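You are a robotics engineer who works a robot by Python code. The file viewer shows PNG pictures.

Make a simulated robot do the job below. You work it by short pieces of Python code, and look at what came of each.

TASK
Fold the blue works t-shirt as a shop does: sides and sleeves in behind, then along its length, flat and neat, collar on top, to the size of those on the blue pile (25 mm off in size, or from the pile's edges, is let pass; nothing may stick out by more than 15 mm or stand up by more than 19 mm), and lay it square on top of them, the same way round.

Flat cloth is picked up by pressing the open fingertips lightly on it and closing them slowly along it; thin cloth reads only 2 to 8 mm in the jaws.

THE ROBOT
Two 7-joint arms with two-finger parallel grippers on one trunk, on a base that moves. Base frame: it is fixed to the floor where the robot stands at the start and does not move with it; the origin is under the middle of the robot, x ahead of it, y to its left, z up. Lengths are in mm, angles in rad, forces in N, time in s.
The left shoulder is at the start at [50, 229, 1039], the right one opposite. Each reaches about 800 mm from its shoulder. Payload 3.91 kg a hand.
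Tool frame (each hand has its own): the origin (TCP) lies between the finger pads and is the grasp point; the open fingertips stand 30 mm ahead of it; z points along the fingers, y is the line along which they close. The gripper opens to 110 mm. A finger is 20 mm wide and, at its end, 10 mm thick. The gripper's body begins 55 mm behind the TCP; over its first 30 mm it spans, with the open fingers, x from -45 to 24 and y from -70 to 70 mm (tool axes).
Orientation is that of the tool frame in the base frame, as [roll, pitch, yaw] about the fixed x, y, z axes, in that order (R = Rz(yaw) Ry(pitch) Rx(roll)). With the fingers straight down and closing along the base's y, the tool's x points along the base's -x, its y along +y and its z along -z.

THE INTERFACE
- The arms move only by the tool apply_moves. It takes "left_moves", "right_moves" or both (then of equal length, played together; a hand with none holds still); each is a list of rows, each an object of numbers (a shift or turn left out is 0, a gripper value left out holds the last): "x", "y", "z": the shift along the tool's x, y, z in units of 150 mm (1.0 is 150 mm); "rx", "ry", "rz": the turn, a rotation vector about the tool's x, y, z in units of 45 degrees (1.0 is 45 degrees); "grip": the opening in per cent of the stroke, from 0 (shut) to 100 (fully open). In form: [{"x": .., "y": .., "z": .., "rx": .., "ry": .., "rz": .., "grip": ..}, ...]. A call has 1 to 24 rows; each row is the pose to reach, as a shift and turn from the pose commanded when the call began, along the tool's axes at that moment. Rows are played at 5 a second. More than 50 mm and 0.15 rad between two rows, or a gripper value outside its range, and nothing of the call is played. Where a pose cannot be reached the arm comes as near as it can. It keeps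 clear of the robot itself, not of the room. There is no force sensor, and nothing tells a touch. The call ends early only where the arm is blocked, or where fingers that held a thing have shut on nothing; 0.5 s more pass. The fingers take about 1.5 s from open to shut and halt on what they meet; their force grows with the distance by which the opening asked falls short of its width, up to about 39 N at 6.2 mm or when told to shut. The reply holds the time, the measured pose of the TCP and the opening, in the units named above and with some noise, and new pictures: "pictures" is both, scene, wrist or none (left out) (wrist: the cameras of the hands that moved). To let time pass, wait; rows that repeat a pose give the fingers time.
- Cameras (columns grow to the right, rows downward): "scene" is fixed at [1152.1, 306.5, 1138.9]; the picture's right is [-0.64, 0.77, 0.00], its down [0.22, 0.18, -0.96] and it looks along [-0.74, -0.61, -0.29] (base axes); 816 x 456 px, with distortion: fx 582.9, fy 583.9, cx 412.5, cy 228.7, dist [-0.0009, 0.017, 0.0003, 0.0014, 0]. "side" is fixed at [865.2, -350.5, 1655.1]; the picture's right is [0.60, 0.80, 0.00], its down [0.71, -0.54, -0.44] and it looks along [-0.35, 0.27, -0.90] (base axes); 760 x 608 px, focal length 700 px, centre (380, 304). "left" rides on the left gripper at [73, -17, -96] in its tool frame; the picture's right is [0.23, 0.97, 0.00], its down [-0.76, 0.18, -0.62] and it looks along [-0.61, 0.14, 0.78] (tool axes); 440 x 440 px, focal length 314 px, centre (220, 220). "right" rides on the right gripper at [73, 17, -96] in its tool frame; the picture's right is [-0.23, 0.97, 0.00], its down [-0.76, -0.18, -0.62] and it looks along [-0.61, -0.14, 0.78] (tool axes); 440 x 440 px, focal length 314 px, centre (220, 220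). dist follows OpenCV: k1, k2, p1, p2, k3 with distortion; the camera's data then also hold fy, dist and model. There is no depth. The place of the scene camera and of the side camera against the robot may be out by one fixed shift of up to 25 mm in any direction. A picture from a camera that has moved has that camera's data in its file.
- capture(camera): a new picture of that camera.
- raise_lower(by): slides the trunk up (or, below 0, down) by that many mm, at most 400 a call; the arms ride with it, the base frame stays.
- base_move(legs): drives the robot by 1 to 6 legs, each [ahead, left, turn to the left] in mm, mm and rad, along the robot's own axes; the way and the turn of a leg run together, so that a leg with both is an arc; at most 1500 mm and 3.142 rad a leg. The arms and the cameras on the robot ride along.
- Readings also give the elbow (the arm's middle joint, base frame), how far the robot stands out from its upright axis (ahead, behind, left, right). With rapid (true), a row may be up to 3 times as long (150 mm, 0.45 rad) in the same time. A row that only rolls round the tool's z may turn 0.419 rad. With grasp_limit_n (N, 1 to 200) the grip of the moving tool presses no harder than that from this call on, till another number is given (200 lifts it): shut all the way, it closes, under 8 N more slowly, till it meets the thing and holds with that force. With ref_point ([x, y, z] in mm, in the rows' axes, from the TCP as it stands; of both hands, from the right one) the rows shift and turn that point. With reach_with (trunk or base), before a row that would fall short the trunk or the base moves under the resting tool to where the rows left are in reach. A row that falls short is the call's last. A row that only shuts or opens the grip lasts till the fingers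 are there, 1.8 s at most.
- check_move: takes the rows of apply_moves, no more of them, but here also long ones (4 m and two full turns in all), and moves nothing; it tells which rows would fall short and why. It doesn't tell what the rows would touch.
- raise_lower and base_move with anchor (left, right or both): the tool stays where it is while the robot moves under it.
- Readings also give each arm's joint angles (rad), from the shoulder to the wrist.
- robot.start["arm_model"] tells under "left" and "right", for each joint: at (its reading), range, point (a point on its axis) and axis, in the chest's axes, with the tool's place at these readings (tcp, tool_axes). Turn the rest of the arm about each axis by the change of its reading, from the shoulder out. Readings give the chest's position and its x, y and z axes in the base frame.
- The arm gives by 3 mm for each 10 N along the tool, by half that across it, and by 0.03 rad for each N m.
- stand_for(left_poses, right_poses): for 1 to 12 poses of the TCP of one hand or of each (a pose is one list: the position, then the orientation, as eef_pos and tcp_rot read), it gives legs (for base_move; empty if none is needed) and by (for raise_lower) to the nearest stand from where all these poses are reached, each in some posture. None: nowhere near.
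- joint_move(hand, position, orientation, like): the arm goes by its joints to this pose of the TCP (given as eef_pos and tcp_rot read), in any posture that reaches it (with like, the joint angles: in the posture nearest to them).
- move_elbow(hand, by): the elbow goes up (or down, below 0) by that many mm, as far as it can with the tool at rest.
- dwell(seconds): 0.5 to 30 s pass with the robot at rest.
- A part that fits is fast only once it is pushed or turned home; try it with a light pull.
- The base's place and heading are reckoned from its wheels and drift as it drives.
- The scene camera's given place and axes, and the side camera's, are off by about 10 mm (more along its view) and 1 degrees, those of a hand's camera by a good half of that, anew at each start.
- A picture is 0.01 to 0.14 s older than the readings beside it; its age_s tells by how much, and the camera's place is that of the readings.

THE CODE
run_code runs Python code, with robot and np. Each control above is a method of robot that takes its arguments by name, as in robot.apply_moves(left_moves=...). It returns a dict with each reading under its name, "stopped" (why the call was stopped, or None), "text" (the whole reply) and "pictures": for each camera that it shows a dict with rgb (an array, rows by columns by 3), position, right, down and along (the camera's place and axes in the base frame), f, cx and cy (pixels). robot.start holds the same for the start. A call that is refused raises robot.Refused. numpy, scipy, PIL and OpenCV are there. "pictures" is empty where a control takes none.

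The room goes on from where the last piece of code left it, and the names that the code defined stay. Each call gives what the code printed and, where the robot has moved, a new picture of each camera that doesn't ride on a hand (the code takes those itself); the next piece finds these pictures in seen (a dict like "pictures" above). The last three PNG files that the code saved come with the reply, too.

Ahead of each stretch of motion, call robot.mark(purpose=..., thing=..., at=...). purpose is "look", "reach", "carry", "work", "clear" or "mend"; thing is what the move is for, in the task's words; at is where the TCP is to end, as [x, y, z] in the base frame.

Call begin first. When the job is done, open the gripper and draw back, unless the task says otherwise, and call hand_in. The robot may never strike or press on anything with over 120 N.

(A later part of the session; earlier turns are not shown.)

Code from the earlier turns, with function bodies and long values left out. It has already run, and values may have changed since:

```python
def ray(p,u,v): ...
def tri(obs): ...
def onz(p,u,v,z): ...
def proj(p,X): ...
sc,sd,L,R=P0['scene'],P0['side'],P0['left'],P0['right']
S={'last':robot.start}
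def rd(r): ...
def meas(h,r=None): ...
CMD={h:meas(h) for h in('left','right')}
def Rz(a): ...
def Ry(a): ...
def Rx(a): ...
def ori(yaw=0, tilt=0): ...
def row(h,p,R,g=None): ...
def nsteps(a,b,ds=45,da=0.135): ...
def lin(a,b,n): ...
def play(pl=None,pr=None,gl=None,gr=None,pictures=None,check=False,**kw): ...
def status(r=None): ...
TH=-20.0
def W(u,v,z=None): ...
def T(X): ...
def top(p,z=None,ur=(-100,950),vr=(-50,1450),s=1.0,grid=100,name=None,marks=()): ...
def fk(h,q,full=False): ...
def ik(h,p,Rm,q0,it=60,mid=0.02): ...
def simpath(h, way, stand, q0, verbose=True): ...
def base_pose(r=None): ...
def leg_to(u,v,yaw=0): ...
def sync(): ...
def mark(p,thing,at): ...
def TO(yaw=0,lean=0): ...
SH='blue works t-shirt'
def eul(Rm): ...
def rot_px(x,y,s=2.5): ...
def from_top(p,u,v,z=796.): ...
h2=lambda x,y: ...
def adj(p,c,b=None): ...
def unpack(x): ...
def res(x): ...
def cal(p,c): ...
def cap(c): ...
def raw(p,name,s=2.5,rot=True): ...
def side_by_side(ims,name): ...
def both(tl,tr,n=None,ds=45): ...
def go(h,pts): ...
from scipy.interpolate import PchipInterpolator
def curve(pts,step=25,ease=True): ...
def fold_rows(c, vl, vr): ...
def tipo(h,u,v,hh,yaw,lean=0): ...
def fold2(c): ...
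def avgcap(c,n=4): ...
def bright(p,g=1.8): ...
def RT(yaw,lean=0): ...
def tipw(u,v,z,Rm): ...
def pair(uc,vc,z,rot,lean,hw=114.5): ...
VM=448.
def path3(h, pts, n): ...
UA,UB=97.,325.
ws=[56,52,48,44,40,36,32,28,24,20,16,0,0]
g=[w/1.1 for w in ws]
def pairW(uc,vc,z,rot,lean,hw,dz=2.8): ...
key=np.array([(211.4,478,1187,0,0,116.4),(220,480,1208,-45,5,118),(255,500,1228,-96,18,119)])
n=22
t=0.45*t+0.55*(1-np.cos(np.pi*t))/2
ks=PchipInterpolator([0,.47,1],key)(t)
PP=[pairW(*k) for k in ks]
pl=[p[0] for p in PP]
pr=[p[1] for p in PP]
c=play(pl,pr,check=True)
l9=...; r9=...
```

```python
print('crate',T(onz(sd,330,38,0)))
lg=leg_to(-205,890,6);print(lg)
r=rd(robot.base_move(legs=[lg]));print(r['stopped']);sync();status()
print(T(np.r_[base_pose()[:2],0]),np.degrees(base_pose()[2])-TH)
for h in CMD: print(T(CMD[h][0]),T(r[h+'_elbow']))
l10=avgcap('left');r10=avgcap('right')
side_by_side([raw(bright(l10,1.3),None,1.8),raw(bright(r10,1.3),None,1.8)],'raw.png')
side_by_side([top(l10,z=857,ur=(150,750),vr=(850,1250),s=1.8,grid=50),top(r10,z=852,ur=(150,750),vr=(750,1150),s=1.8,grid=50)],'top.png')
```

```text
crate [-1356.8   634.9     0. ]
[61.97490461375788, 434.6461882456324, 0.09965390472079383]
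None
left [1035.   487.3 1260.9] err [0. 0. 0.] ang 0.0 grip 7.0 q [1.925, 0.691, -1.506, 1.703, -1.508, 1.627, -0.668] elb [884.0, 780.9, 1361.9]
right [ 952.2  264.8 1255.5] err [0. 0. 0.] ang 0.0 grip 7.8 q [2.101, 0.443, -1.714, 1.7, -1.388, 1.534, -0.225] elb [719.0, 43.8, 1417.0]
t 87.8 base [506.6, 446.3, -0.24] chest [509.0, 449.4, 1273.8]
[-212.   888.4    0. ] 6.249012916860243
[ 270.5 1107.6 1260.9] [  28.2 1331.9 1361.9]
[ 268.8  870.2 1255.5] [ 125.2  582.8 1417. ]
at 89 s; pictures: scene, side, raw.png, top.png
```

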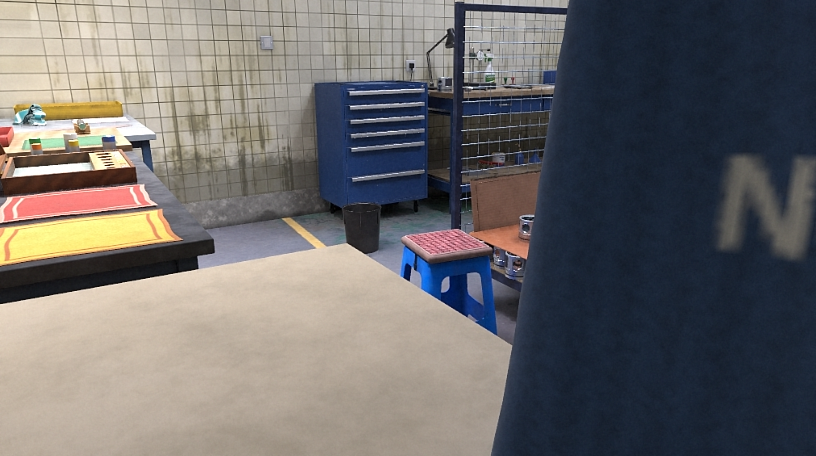

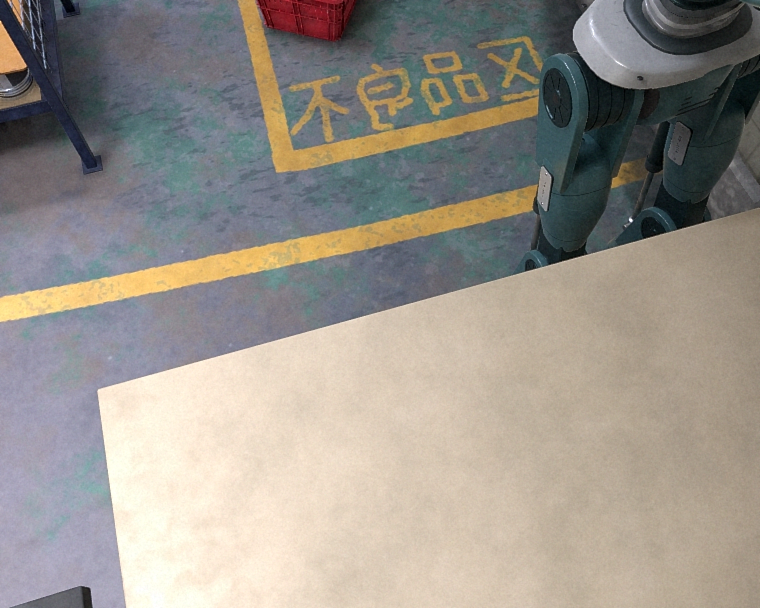

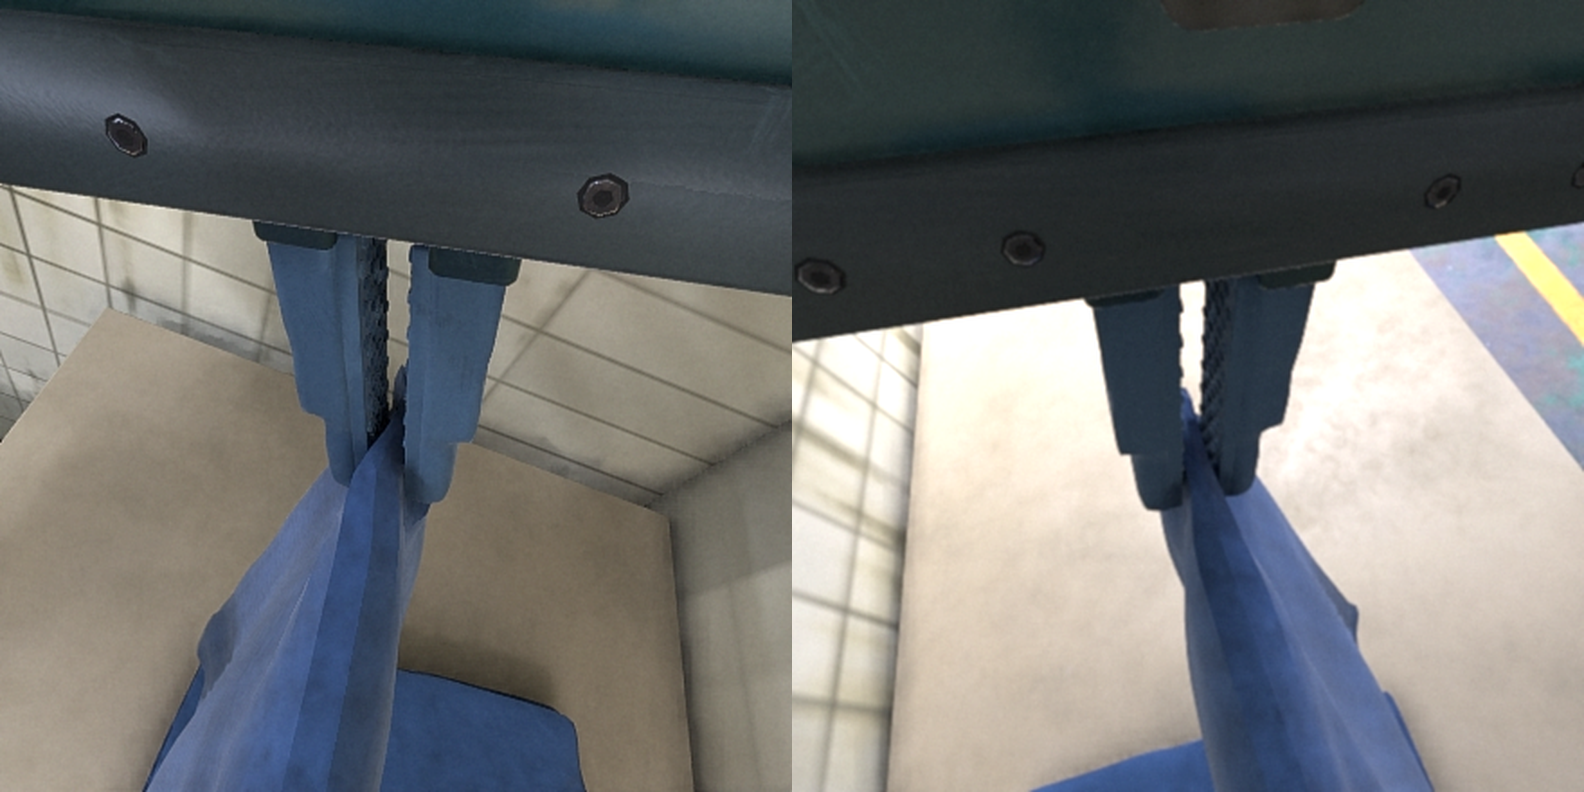

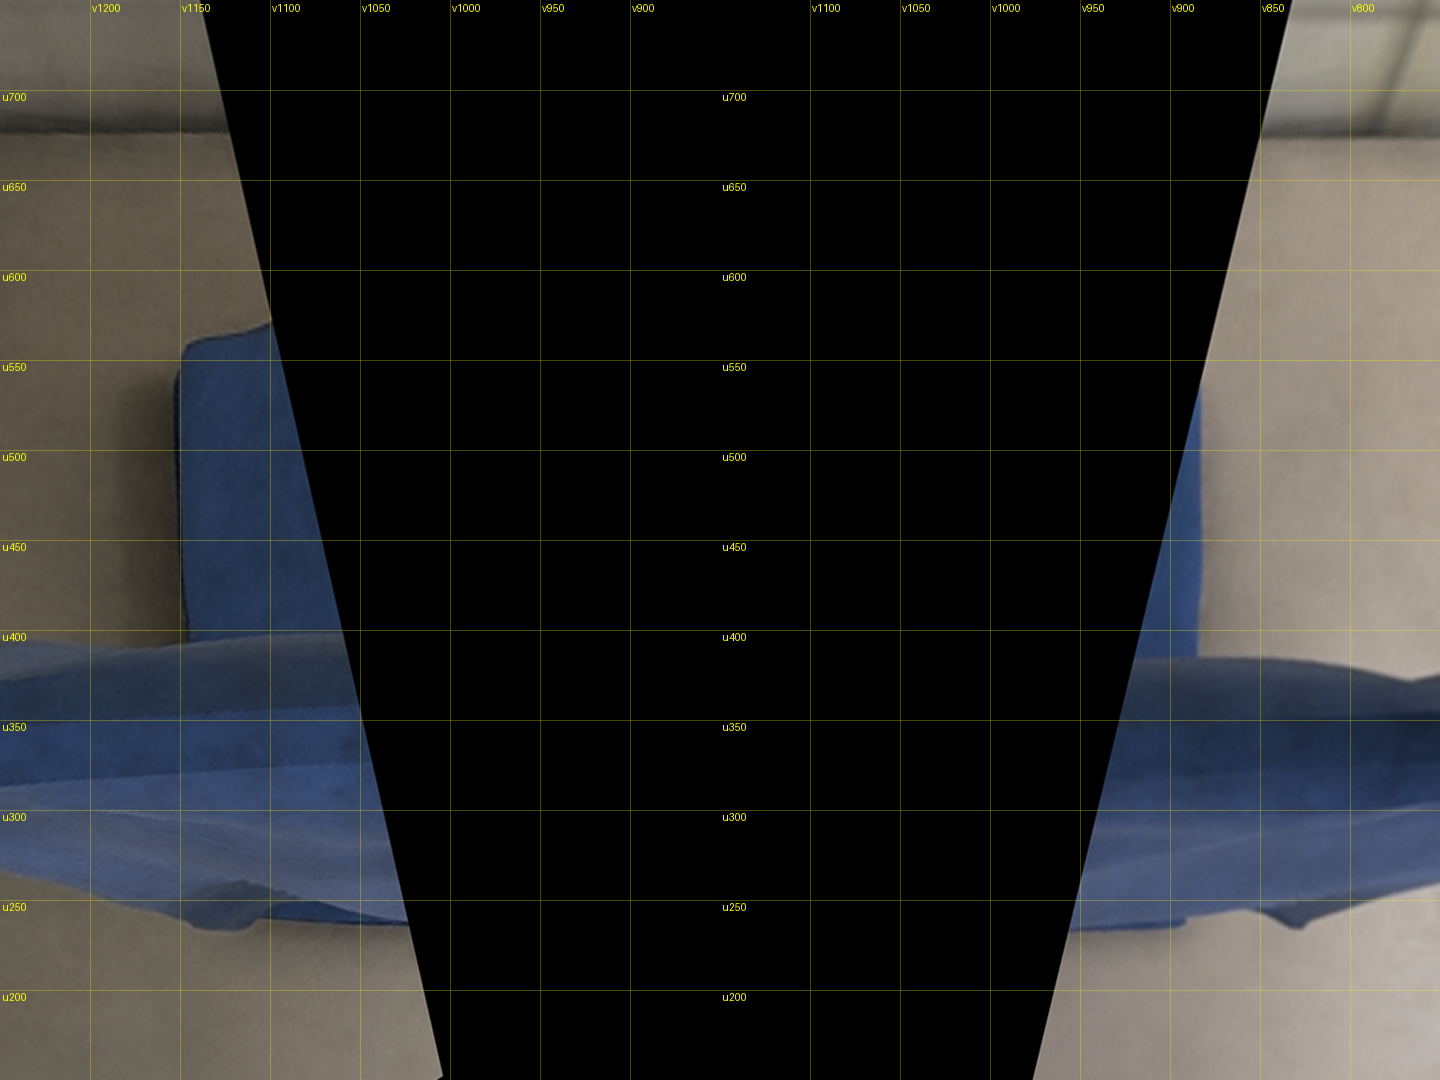

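```python
VC=1017.
def run_keys(key,n,ease=0.5,g=None,check_only=False,par=None):
    key=np.array(key,float)
    d=np.r_[0,np.cumsum(np.linalg.norm(np.diff(key[:,:3],axis=0),axis=1))] if par is None else np.array(par,float)
    t=np.arange(1,n+1)/n;t=(1-ease)*t+ease*(1-np.cos(np.pi*t))/2
    PP=[pairW(*k) for k in PchipInterpolator(d,key)(t*d[-1])]
    pl=[p[0] for p in PP];pr=[p[1] for p in PP]
    c=play(pl,pr,g,g,check=True);print(c)
    if 'fall short' in c or check_only: return None
    r=play(pl,pr,g,g);status()
    for h in CMD: print(h,'tcp',T(meas(h)[0]),'elbow',T(r[h+'_elbow']))
    return r
r=run_keys([(279,989,1229.5,-90,18,119),(440,VC,1228,-90,30,119)],10)
if r:
    l11=avgcap('left');r11=avgcap('right')
    side_by_side([raw(bright(l11,1.3),None,1.8),raw(bright(r11,1.3),None,1.8)],'raw.png')
    side_by_side([top(l11,z=857,ur=(150,750),vr=(850,1250),s=1.8,grid=50),top(r11,z=852,ur=(150,750),vr=(750,1150),s=1.8,grid=50)],'top.png')
```

```text
every row is in reach
left [1189.8  460.4 1256.8] err [-0.1 -0.7  0. ] ang 0.003 grip 7.0 q [1.827, 0.466, -1.527, 1.129, -1.712, 1.367, -1.002] elb [908.9, 713.0, 1347.0]
right [1108.4  237.5 1251. ] err [-0.1  0.  -0.2] ang 0.006 grip 7.4 q [1.963, 0.206, -1.772, 1.117, -1.616, 1.36, -0.546] elb [770.1, 105.1, 1388.0]
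t 91.3 base [506.6, 446.4, -0.24] chest [508.9, 449.2, 1273.8]
left tcp [ 425.2 1135.3 1256.8] elbow [  74.8 1276.6 1347. ]
right tcp [ 424.9  898.  1251. ] elbow [ 152.3  657.9 1388. ]
at 93 s; pictures: scene, side, raw.png, top.png
```

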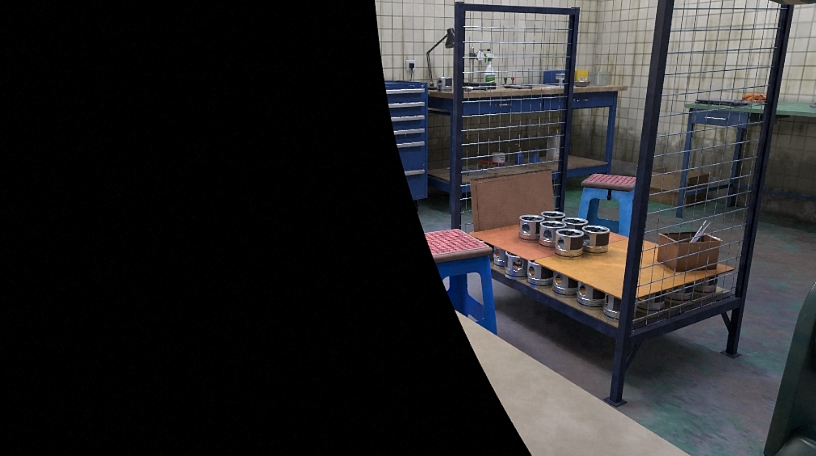

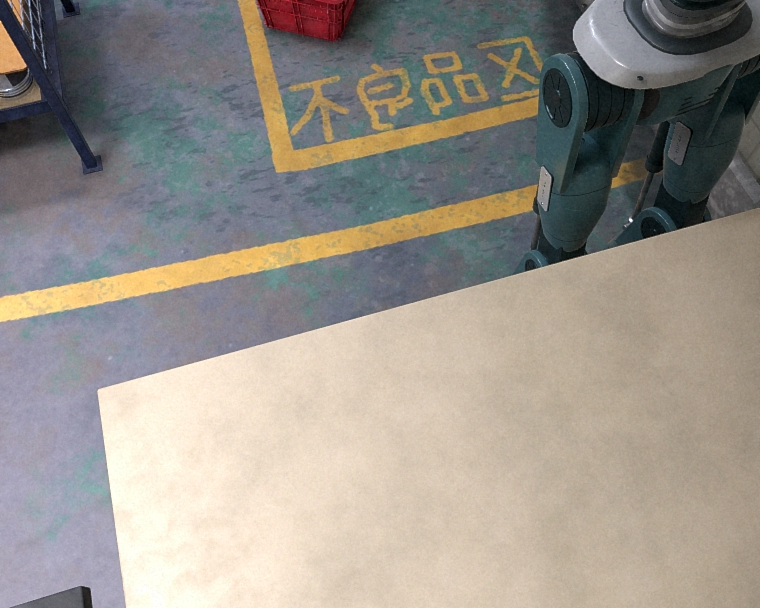

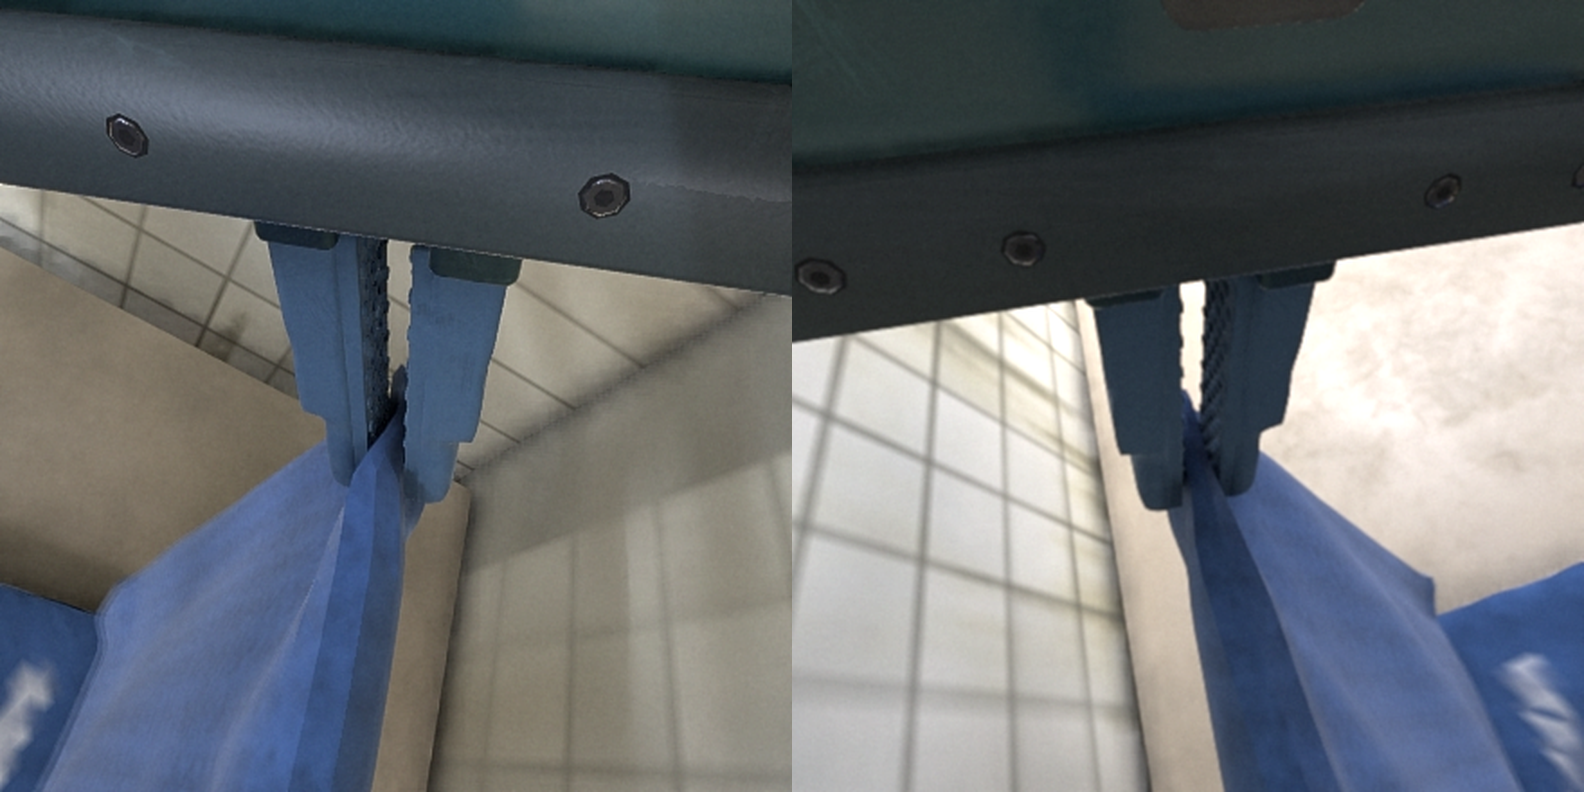

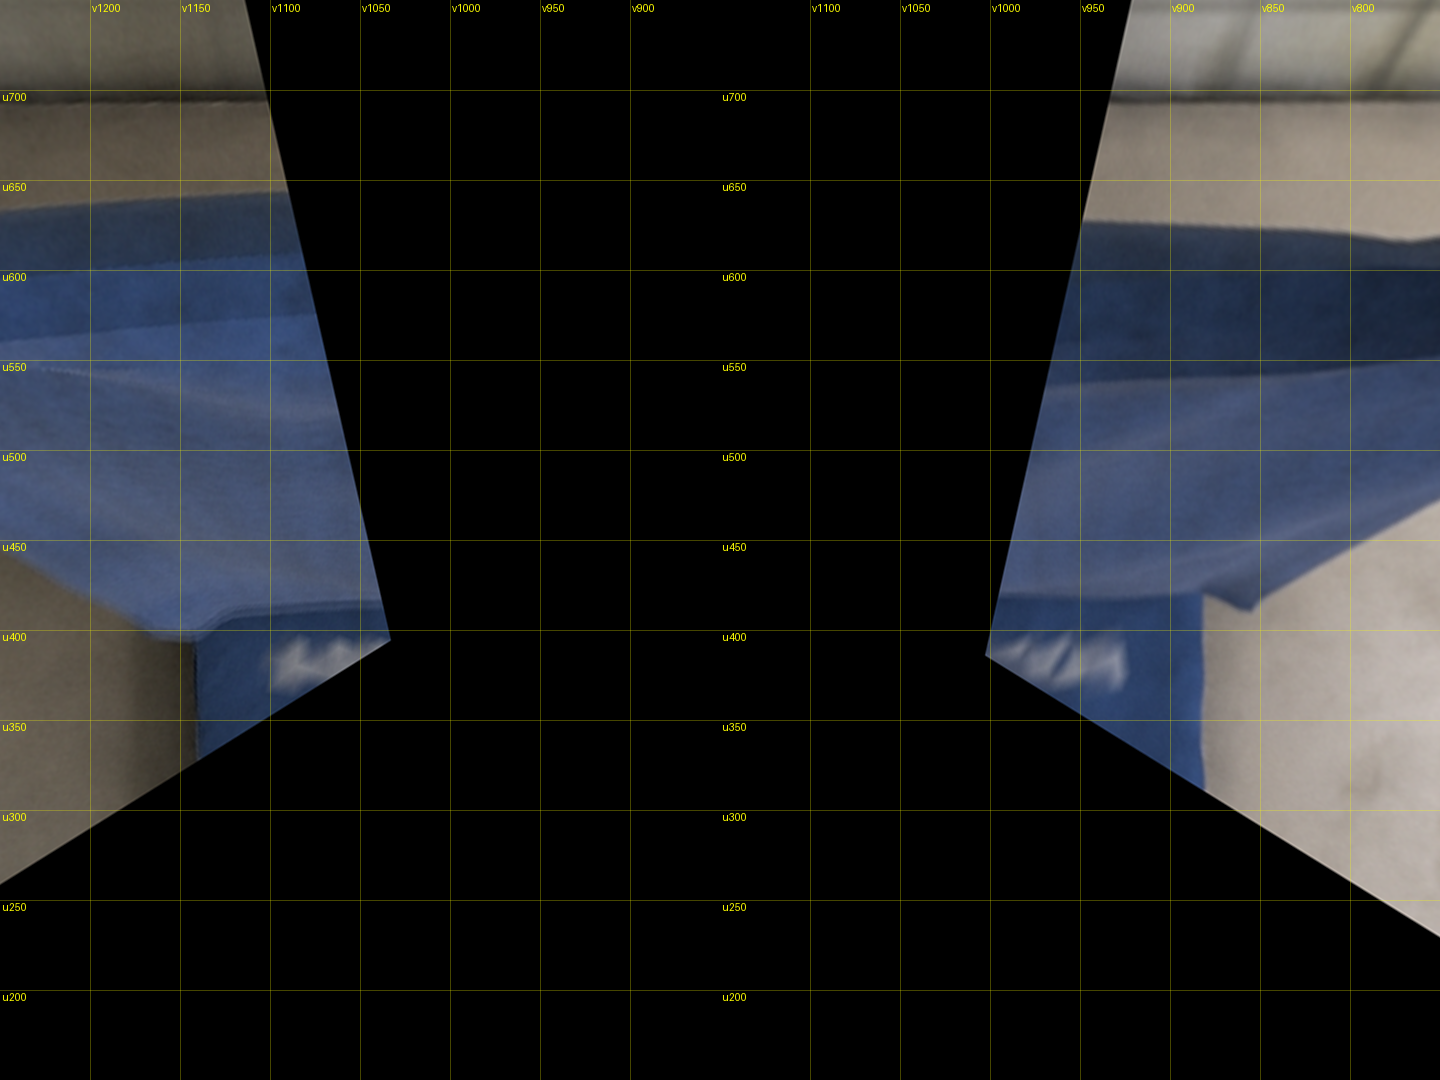

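```python
VC=1014.5
r=run_keys([(440,1017,1228,-90,30,119),(545,VC+1,1220,-90,52,118.5),(596,VC+1,1203,-90,65,118.5)],12)
if r:
    l12=avgcap('left',2);r12=avgcap('right',2)
    side_by_side([raw(bright(l12,1.3),None,1.8),raw(bright(r12,1.3),None,1.8)],'raw.png')
    LAY=[(596,VC+1,1203,-90,65,118.5),(584,VC+1,1155,-90,64,118.5),(485,VC+1,1048,-90,56,118.5),(385,VC,950,-90,47,118.5),(325,VC,897,-90,42,118.5),(290,VC,879,-90,40,118.5),(262,VC,874,-90,40,118.5)]
    run_keys(LAY,24,ease=0.3,check_only=True)
```

```text
every row is in reach
left [1324.3  410.2 1218.2] err [-0.1  0.1 -0.3] ang 0.005 grip 6.6 q [1.616, 0.269, -1.578, 0.74, -2.159, 0.586, -0.887] elb [922.1, 649.0, 1288.0]
right [1243.   187.7 1212.7] err [-0.3  0.3 -0.2] ang 0.003 grip 7.4 q [1.765, 0.061, -1.983, 0.785, -2.234, 0.787, -0.257] elb [801.0, 142.0, 1326.1]
t 96.5 base [506.6, 446.4, -0.24] chest [509.0, 449.4, 1273.8]
left tcp [ 568.7 1134.1 1218.2] elbow [ 109.1 1220.9 1288. ]
right tcp [ 568.4  897.2 1212.7] elbow [ 168.7  703.1 1326.1]
every row is in reach
at 97 s; pictures: scene, side, raw.png
```

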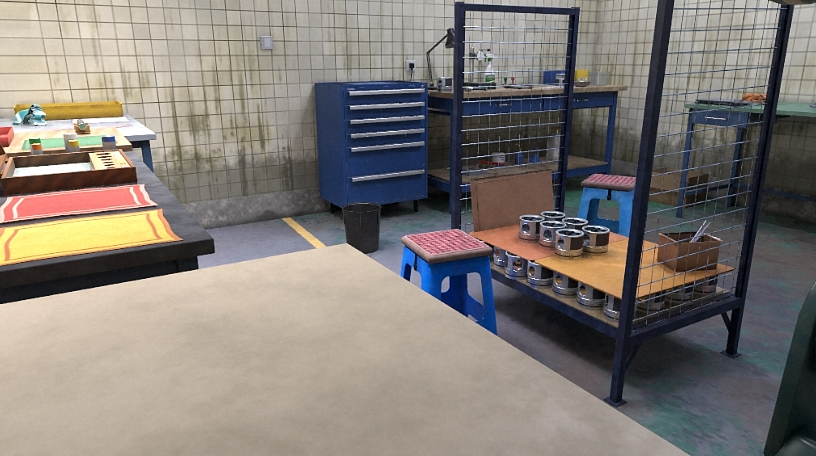

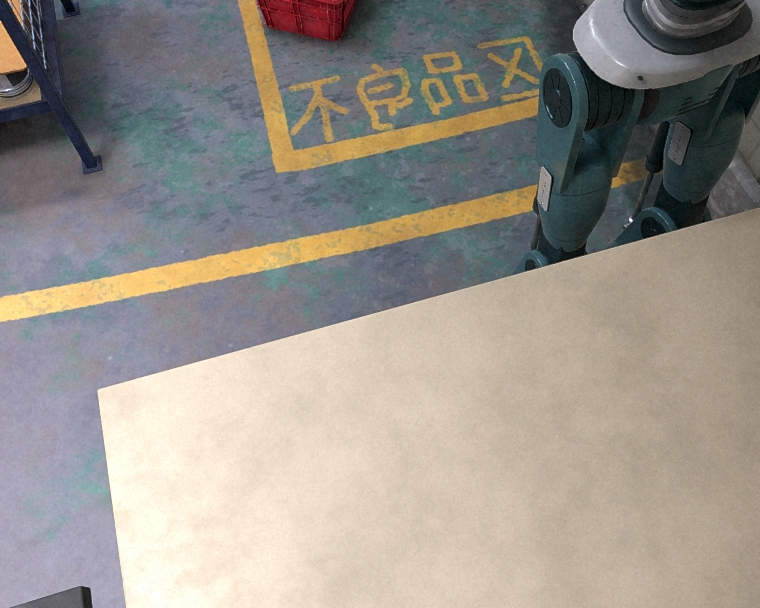

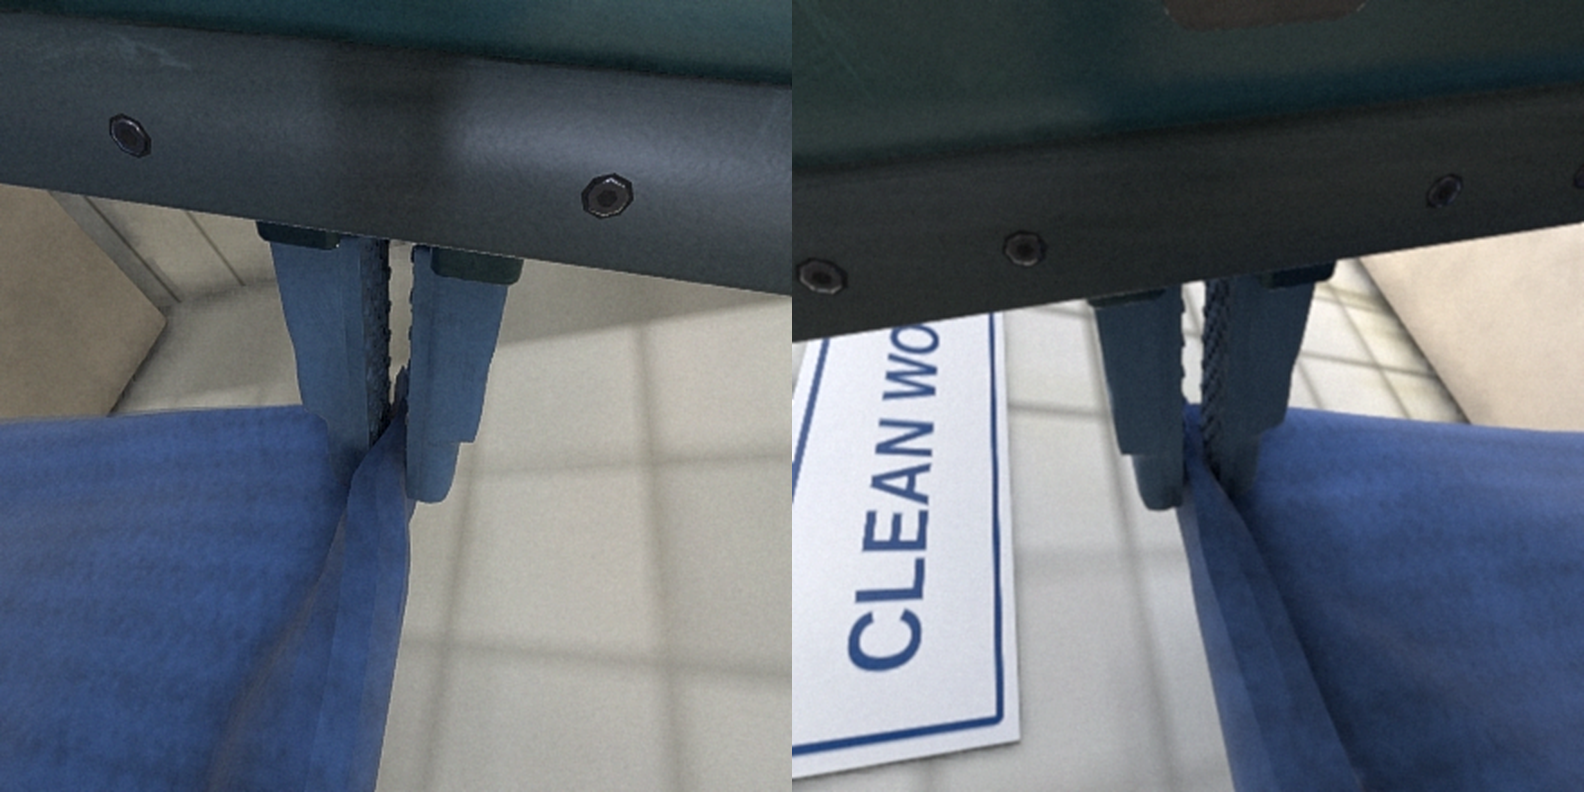

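```python
mark('carry',SH,pairW(*LAY[-1])[0][0])
r=run_keys(LAY,24,ease=0.3)
if r:
    l13=avgcap('left',2);r13=avgcap('right',2)
    side_by_side([raw(bright(l13,1.3),None,1.8),raw(bright(r13,1.3),None,1.8)],'raw.png')
    side_by_side([top(bright(l13,1.3),z=872,ur=(150,750),vr=(900,1300),s=1.8,grid=50),top(bright(r13,1.3),z=867,ur=(150,750),vr=(750,1150),s=1.8,grid=50)],'top.png')
```

```text
every row is in reach
left [1017.6  520.3  899.8] err [ 0.  -0.4  0. ] ang 0.004 grip 6.6 q [1.091, 0.857, -1.773, 1.918, -2.862, 0.97, -0.091] elb [849.8, 830.1, 1170.1]
right [936.1 297.6 894.6] err [-0.4 -0.4  0.4] ang 0.002 grip 7.4 q [1.414, 0.208, -2.204, 1.785, -2.621, 1.279, 0.593] elb [784.0, 96.9, 1215.0]
t 102.7 base [506.6, 446.4, -0.24] chest [509.1, 449.3, 1274.4]
left tcp [ 242.9 1132.7  899.8] elbow [ -20.8 1366.4 1170.1]
right tcp [242.4 895.5 894.6] elbow [ 168.1  654.9 1215. ]
at 103 s; pictures: scene, side, raw.png, top.png
```

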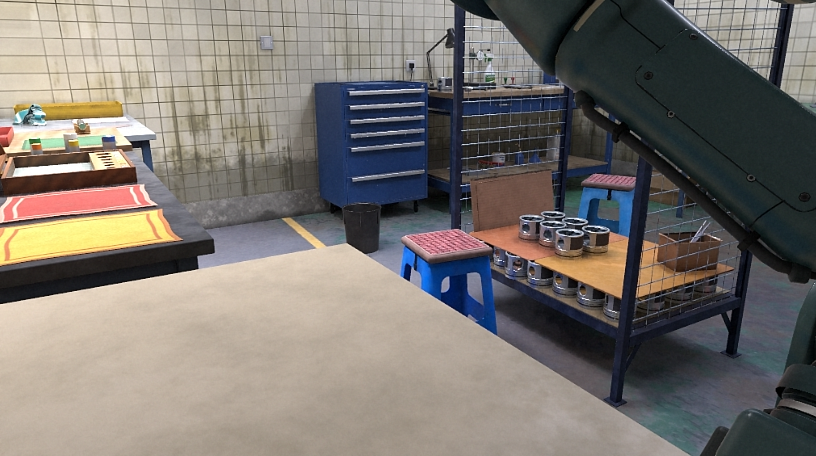

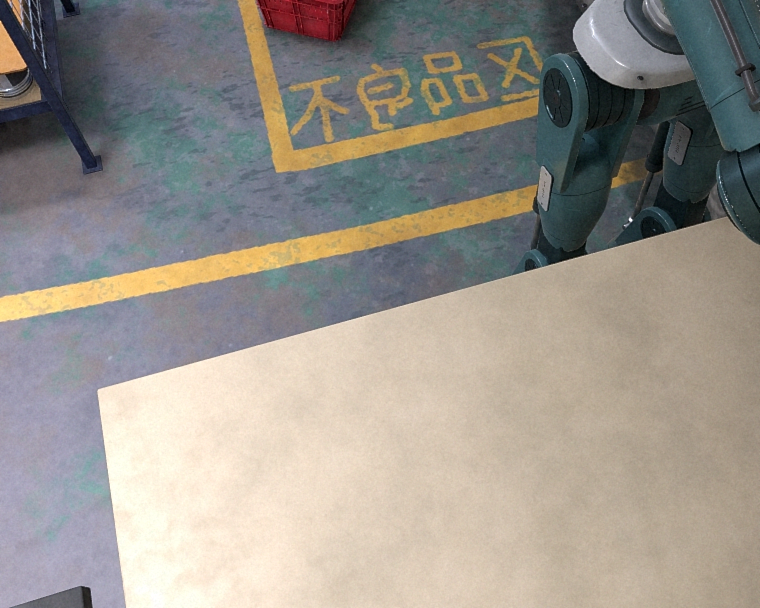

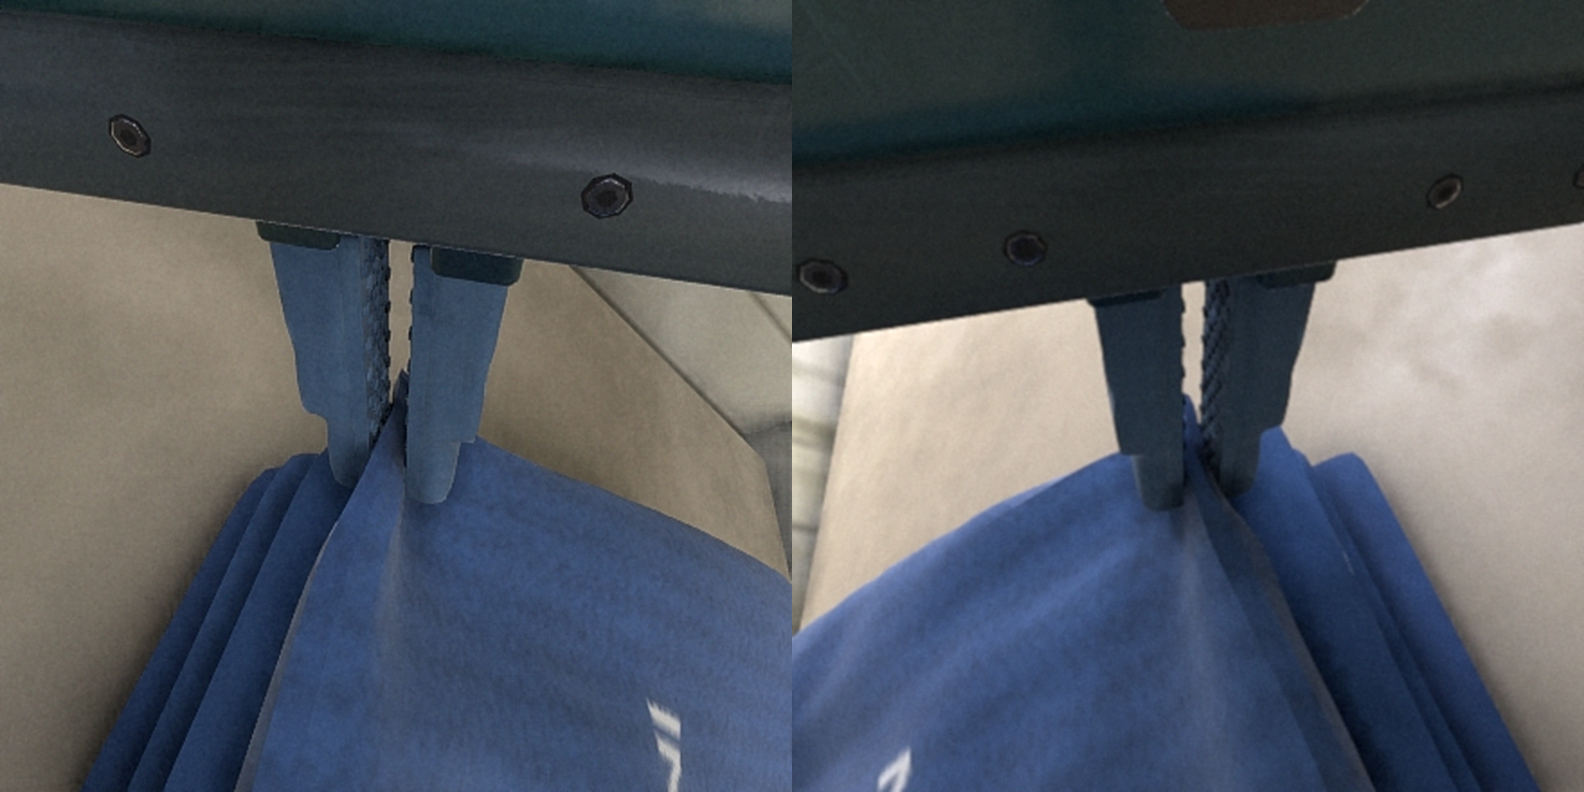

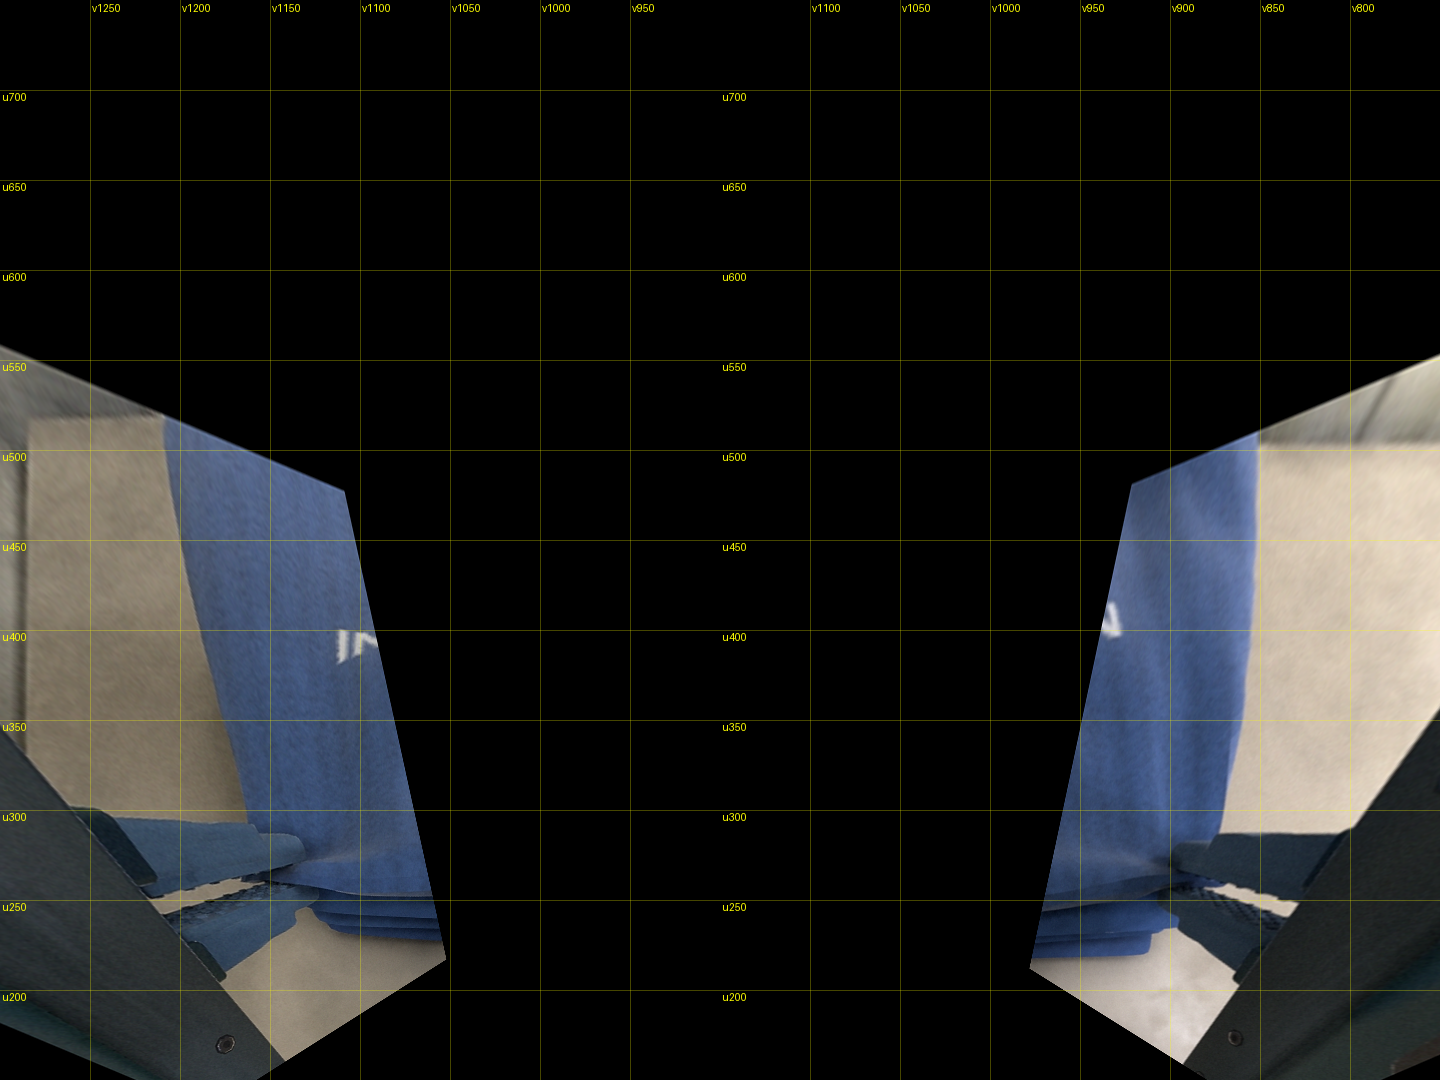

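```python
print(T(l13['position']),T(r13['position']))
def px18(x,y,right=False): return rot_px(x-(792 if right else 0),y,1.8)
for nm,x,y,z in[('pile1',165,790,850),('pile2',128,790,833),('pile3',82,790,815),('mine',238,790,868)]:
    print('L',nm,T(onz(l13,*px18(x,y),z)))
for nm,x,y,z in[('pile1',1462,790,845),('pile2',1480,790,828),('pile3',1537,790,810),('mine',1372,790,863)]:
    print('R',nm,T(onz(r13,*px18(x,y,1),z)))
for z in(870,880,890,900):
    print(z,'Ledge',[T(onz(l13,*px18(x,y),z))[:2].round().tolist() for x,y in[(480,438),(650,503),(790,575)]],'I',T(onz(l13,*px18(663,712),z))[:2],
      'Redge',[T(onz(r13,*px18(x,y,1),z-5))[:2].round().tolist() for x,y in[(1122,455),(950,530),(794,634)]],'N',T(onz(r13,*px18(897,765,1),z-5))[:2])
```

```text
[ 197.9 1059.   983. ] [192.5 970.9 982.9]
L pile1 [ 248.4 1057.3  850. ]
L pile2 [ 247.1 1055.4  833. ]
L pile3 [ 242.9 1052.7  815. ]
L mine [ 254.7 1060.4  868. ]
R pile1 [236.3 975.  845. ]
R pile2 [238.  976.3 828. ]
R pile3 [231.1 979.6 810. ]
R mine [246.3 971.1 863. ]
870 Ledge [[296.0, 1164.0], [392.0, 1191.0], [525.0, 1217.0]] I [ 393.4 1112.9] Redge [[289.0, 873.0], [382.0, 854.0], [516.0, 847.0]] N [408.7 929.1]
880 Ledge [[287.0, 1155.0], [375.0, 1180.0], [496.0, 1203.0]] I [ 376.1 1108.2] Redge [[280.0, 881.0], [366.0, 864.0], [488.0, 858.0]] N [390.4 932.7]
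890 Ledge [[278.0, 1146.0], [358.0, 1168.0], [467.0, 1189.0]] I [ 358.8 1103.4] Redge [[272.0, 889.0], [350.0, 874.0], [461.0, 868.0]] N [372.  936.2]
900 Ledge [[270.0, 1136.0], [341.0, 1156.0], [438.0, 1175.0]] I [ 341.5 1098.6] Redge [[264.0, 898.0], [334.0, 884.0], [434.0, 879.0]] N [353.7 939.8]
at 103 s; pictures: none, as the robot has not moved
```

```python
keys=[(259,VC,873,-90,38,118.5),(256,VC,873,-90,36,118.5),(255,VC,874,-90,35,118.5),(253,VC,876,-90,34,118.5),(249,VC,880,-90,32,118.5),(240,VC,892,-90,28,118.5),(230,VC,912,-90,22,119),(225,VC,940,-90,16,122)]
g=[0,0,14,24,30,34,42,55]
PP=[pairW(*k) for k in keys];pl=[p[0] for p in PP];pr=[p[1] for p in PP]
tl=(W(250,1160,1160),Rz(TH)@ori(-22,5));tr=(W(250,875,1160),Rz(TH)@ori(22,5))
n=16
pl+=lin(pl[-1],tl,n);pr+=lin(pr[-1],tr,n);g+=list(np.minimum(100,55+np.arange(1,n+1)*10.))
c=play(pl,pr,g,g,check=True);print(c)
if 'fall short' not in c:
    mark('clear',SH,tl[0])
    r=play(pl,pr,g,g);status()
    for h in CMD: print(h,'elbow',T(r[h+'_elbow']))
    l14=avgcap('left');r14=avgcap('right')
    raw(bright(l14,1.4),'l.png',2.5);raw(bright(r14,1.4),'r.png',2.5)
    side_by_side([top(bright(l14,1.4),z=878,ur=(180,700),vr=(820,1240),s=1.9,grid=50),top(bright(r14,1.4),z=873,ur=(180,700),vr=(820,1240),s=1.9,grid=50)],'top.png')
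```

```text
every row is in reach
left [1033.5  543.5 1160.3] err [-0.2 -0.   0.3] ang 0.006 grip 110.0 q [1.777, 0.826, -1.609, 1.714, -1.449, 1.583, -2.751] elb [877.0, 816.1, 1319.1]
right [ 936.1  275.3 1160.5] err [-0.1 -0.4  0.5] ang 0.007 grip 110.0 q [1.923, 0.454, -1.77, 1.721, -1.332, 1.438, -2.189] elb [739.1, 35.9, 1369.0]
t 108.6 base [506.6, 446.4, -0.24] chest [508.8, 449.4, 1273.6]
left elbow [   9.6 1362.5 1319.1]
right elbow [ 146.8  582.2 1369. ]
at 109 s; pictures: scene, side, l.png, r.png, top.png
```

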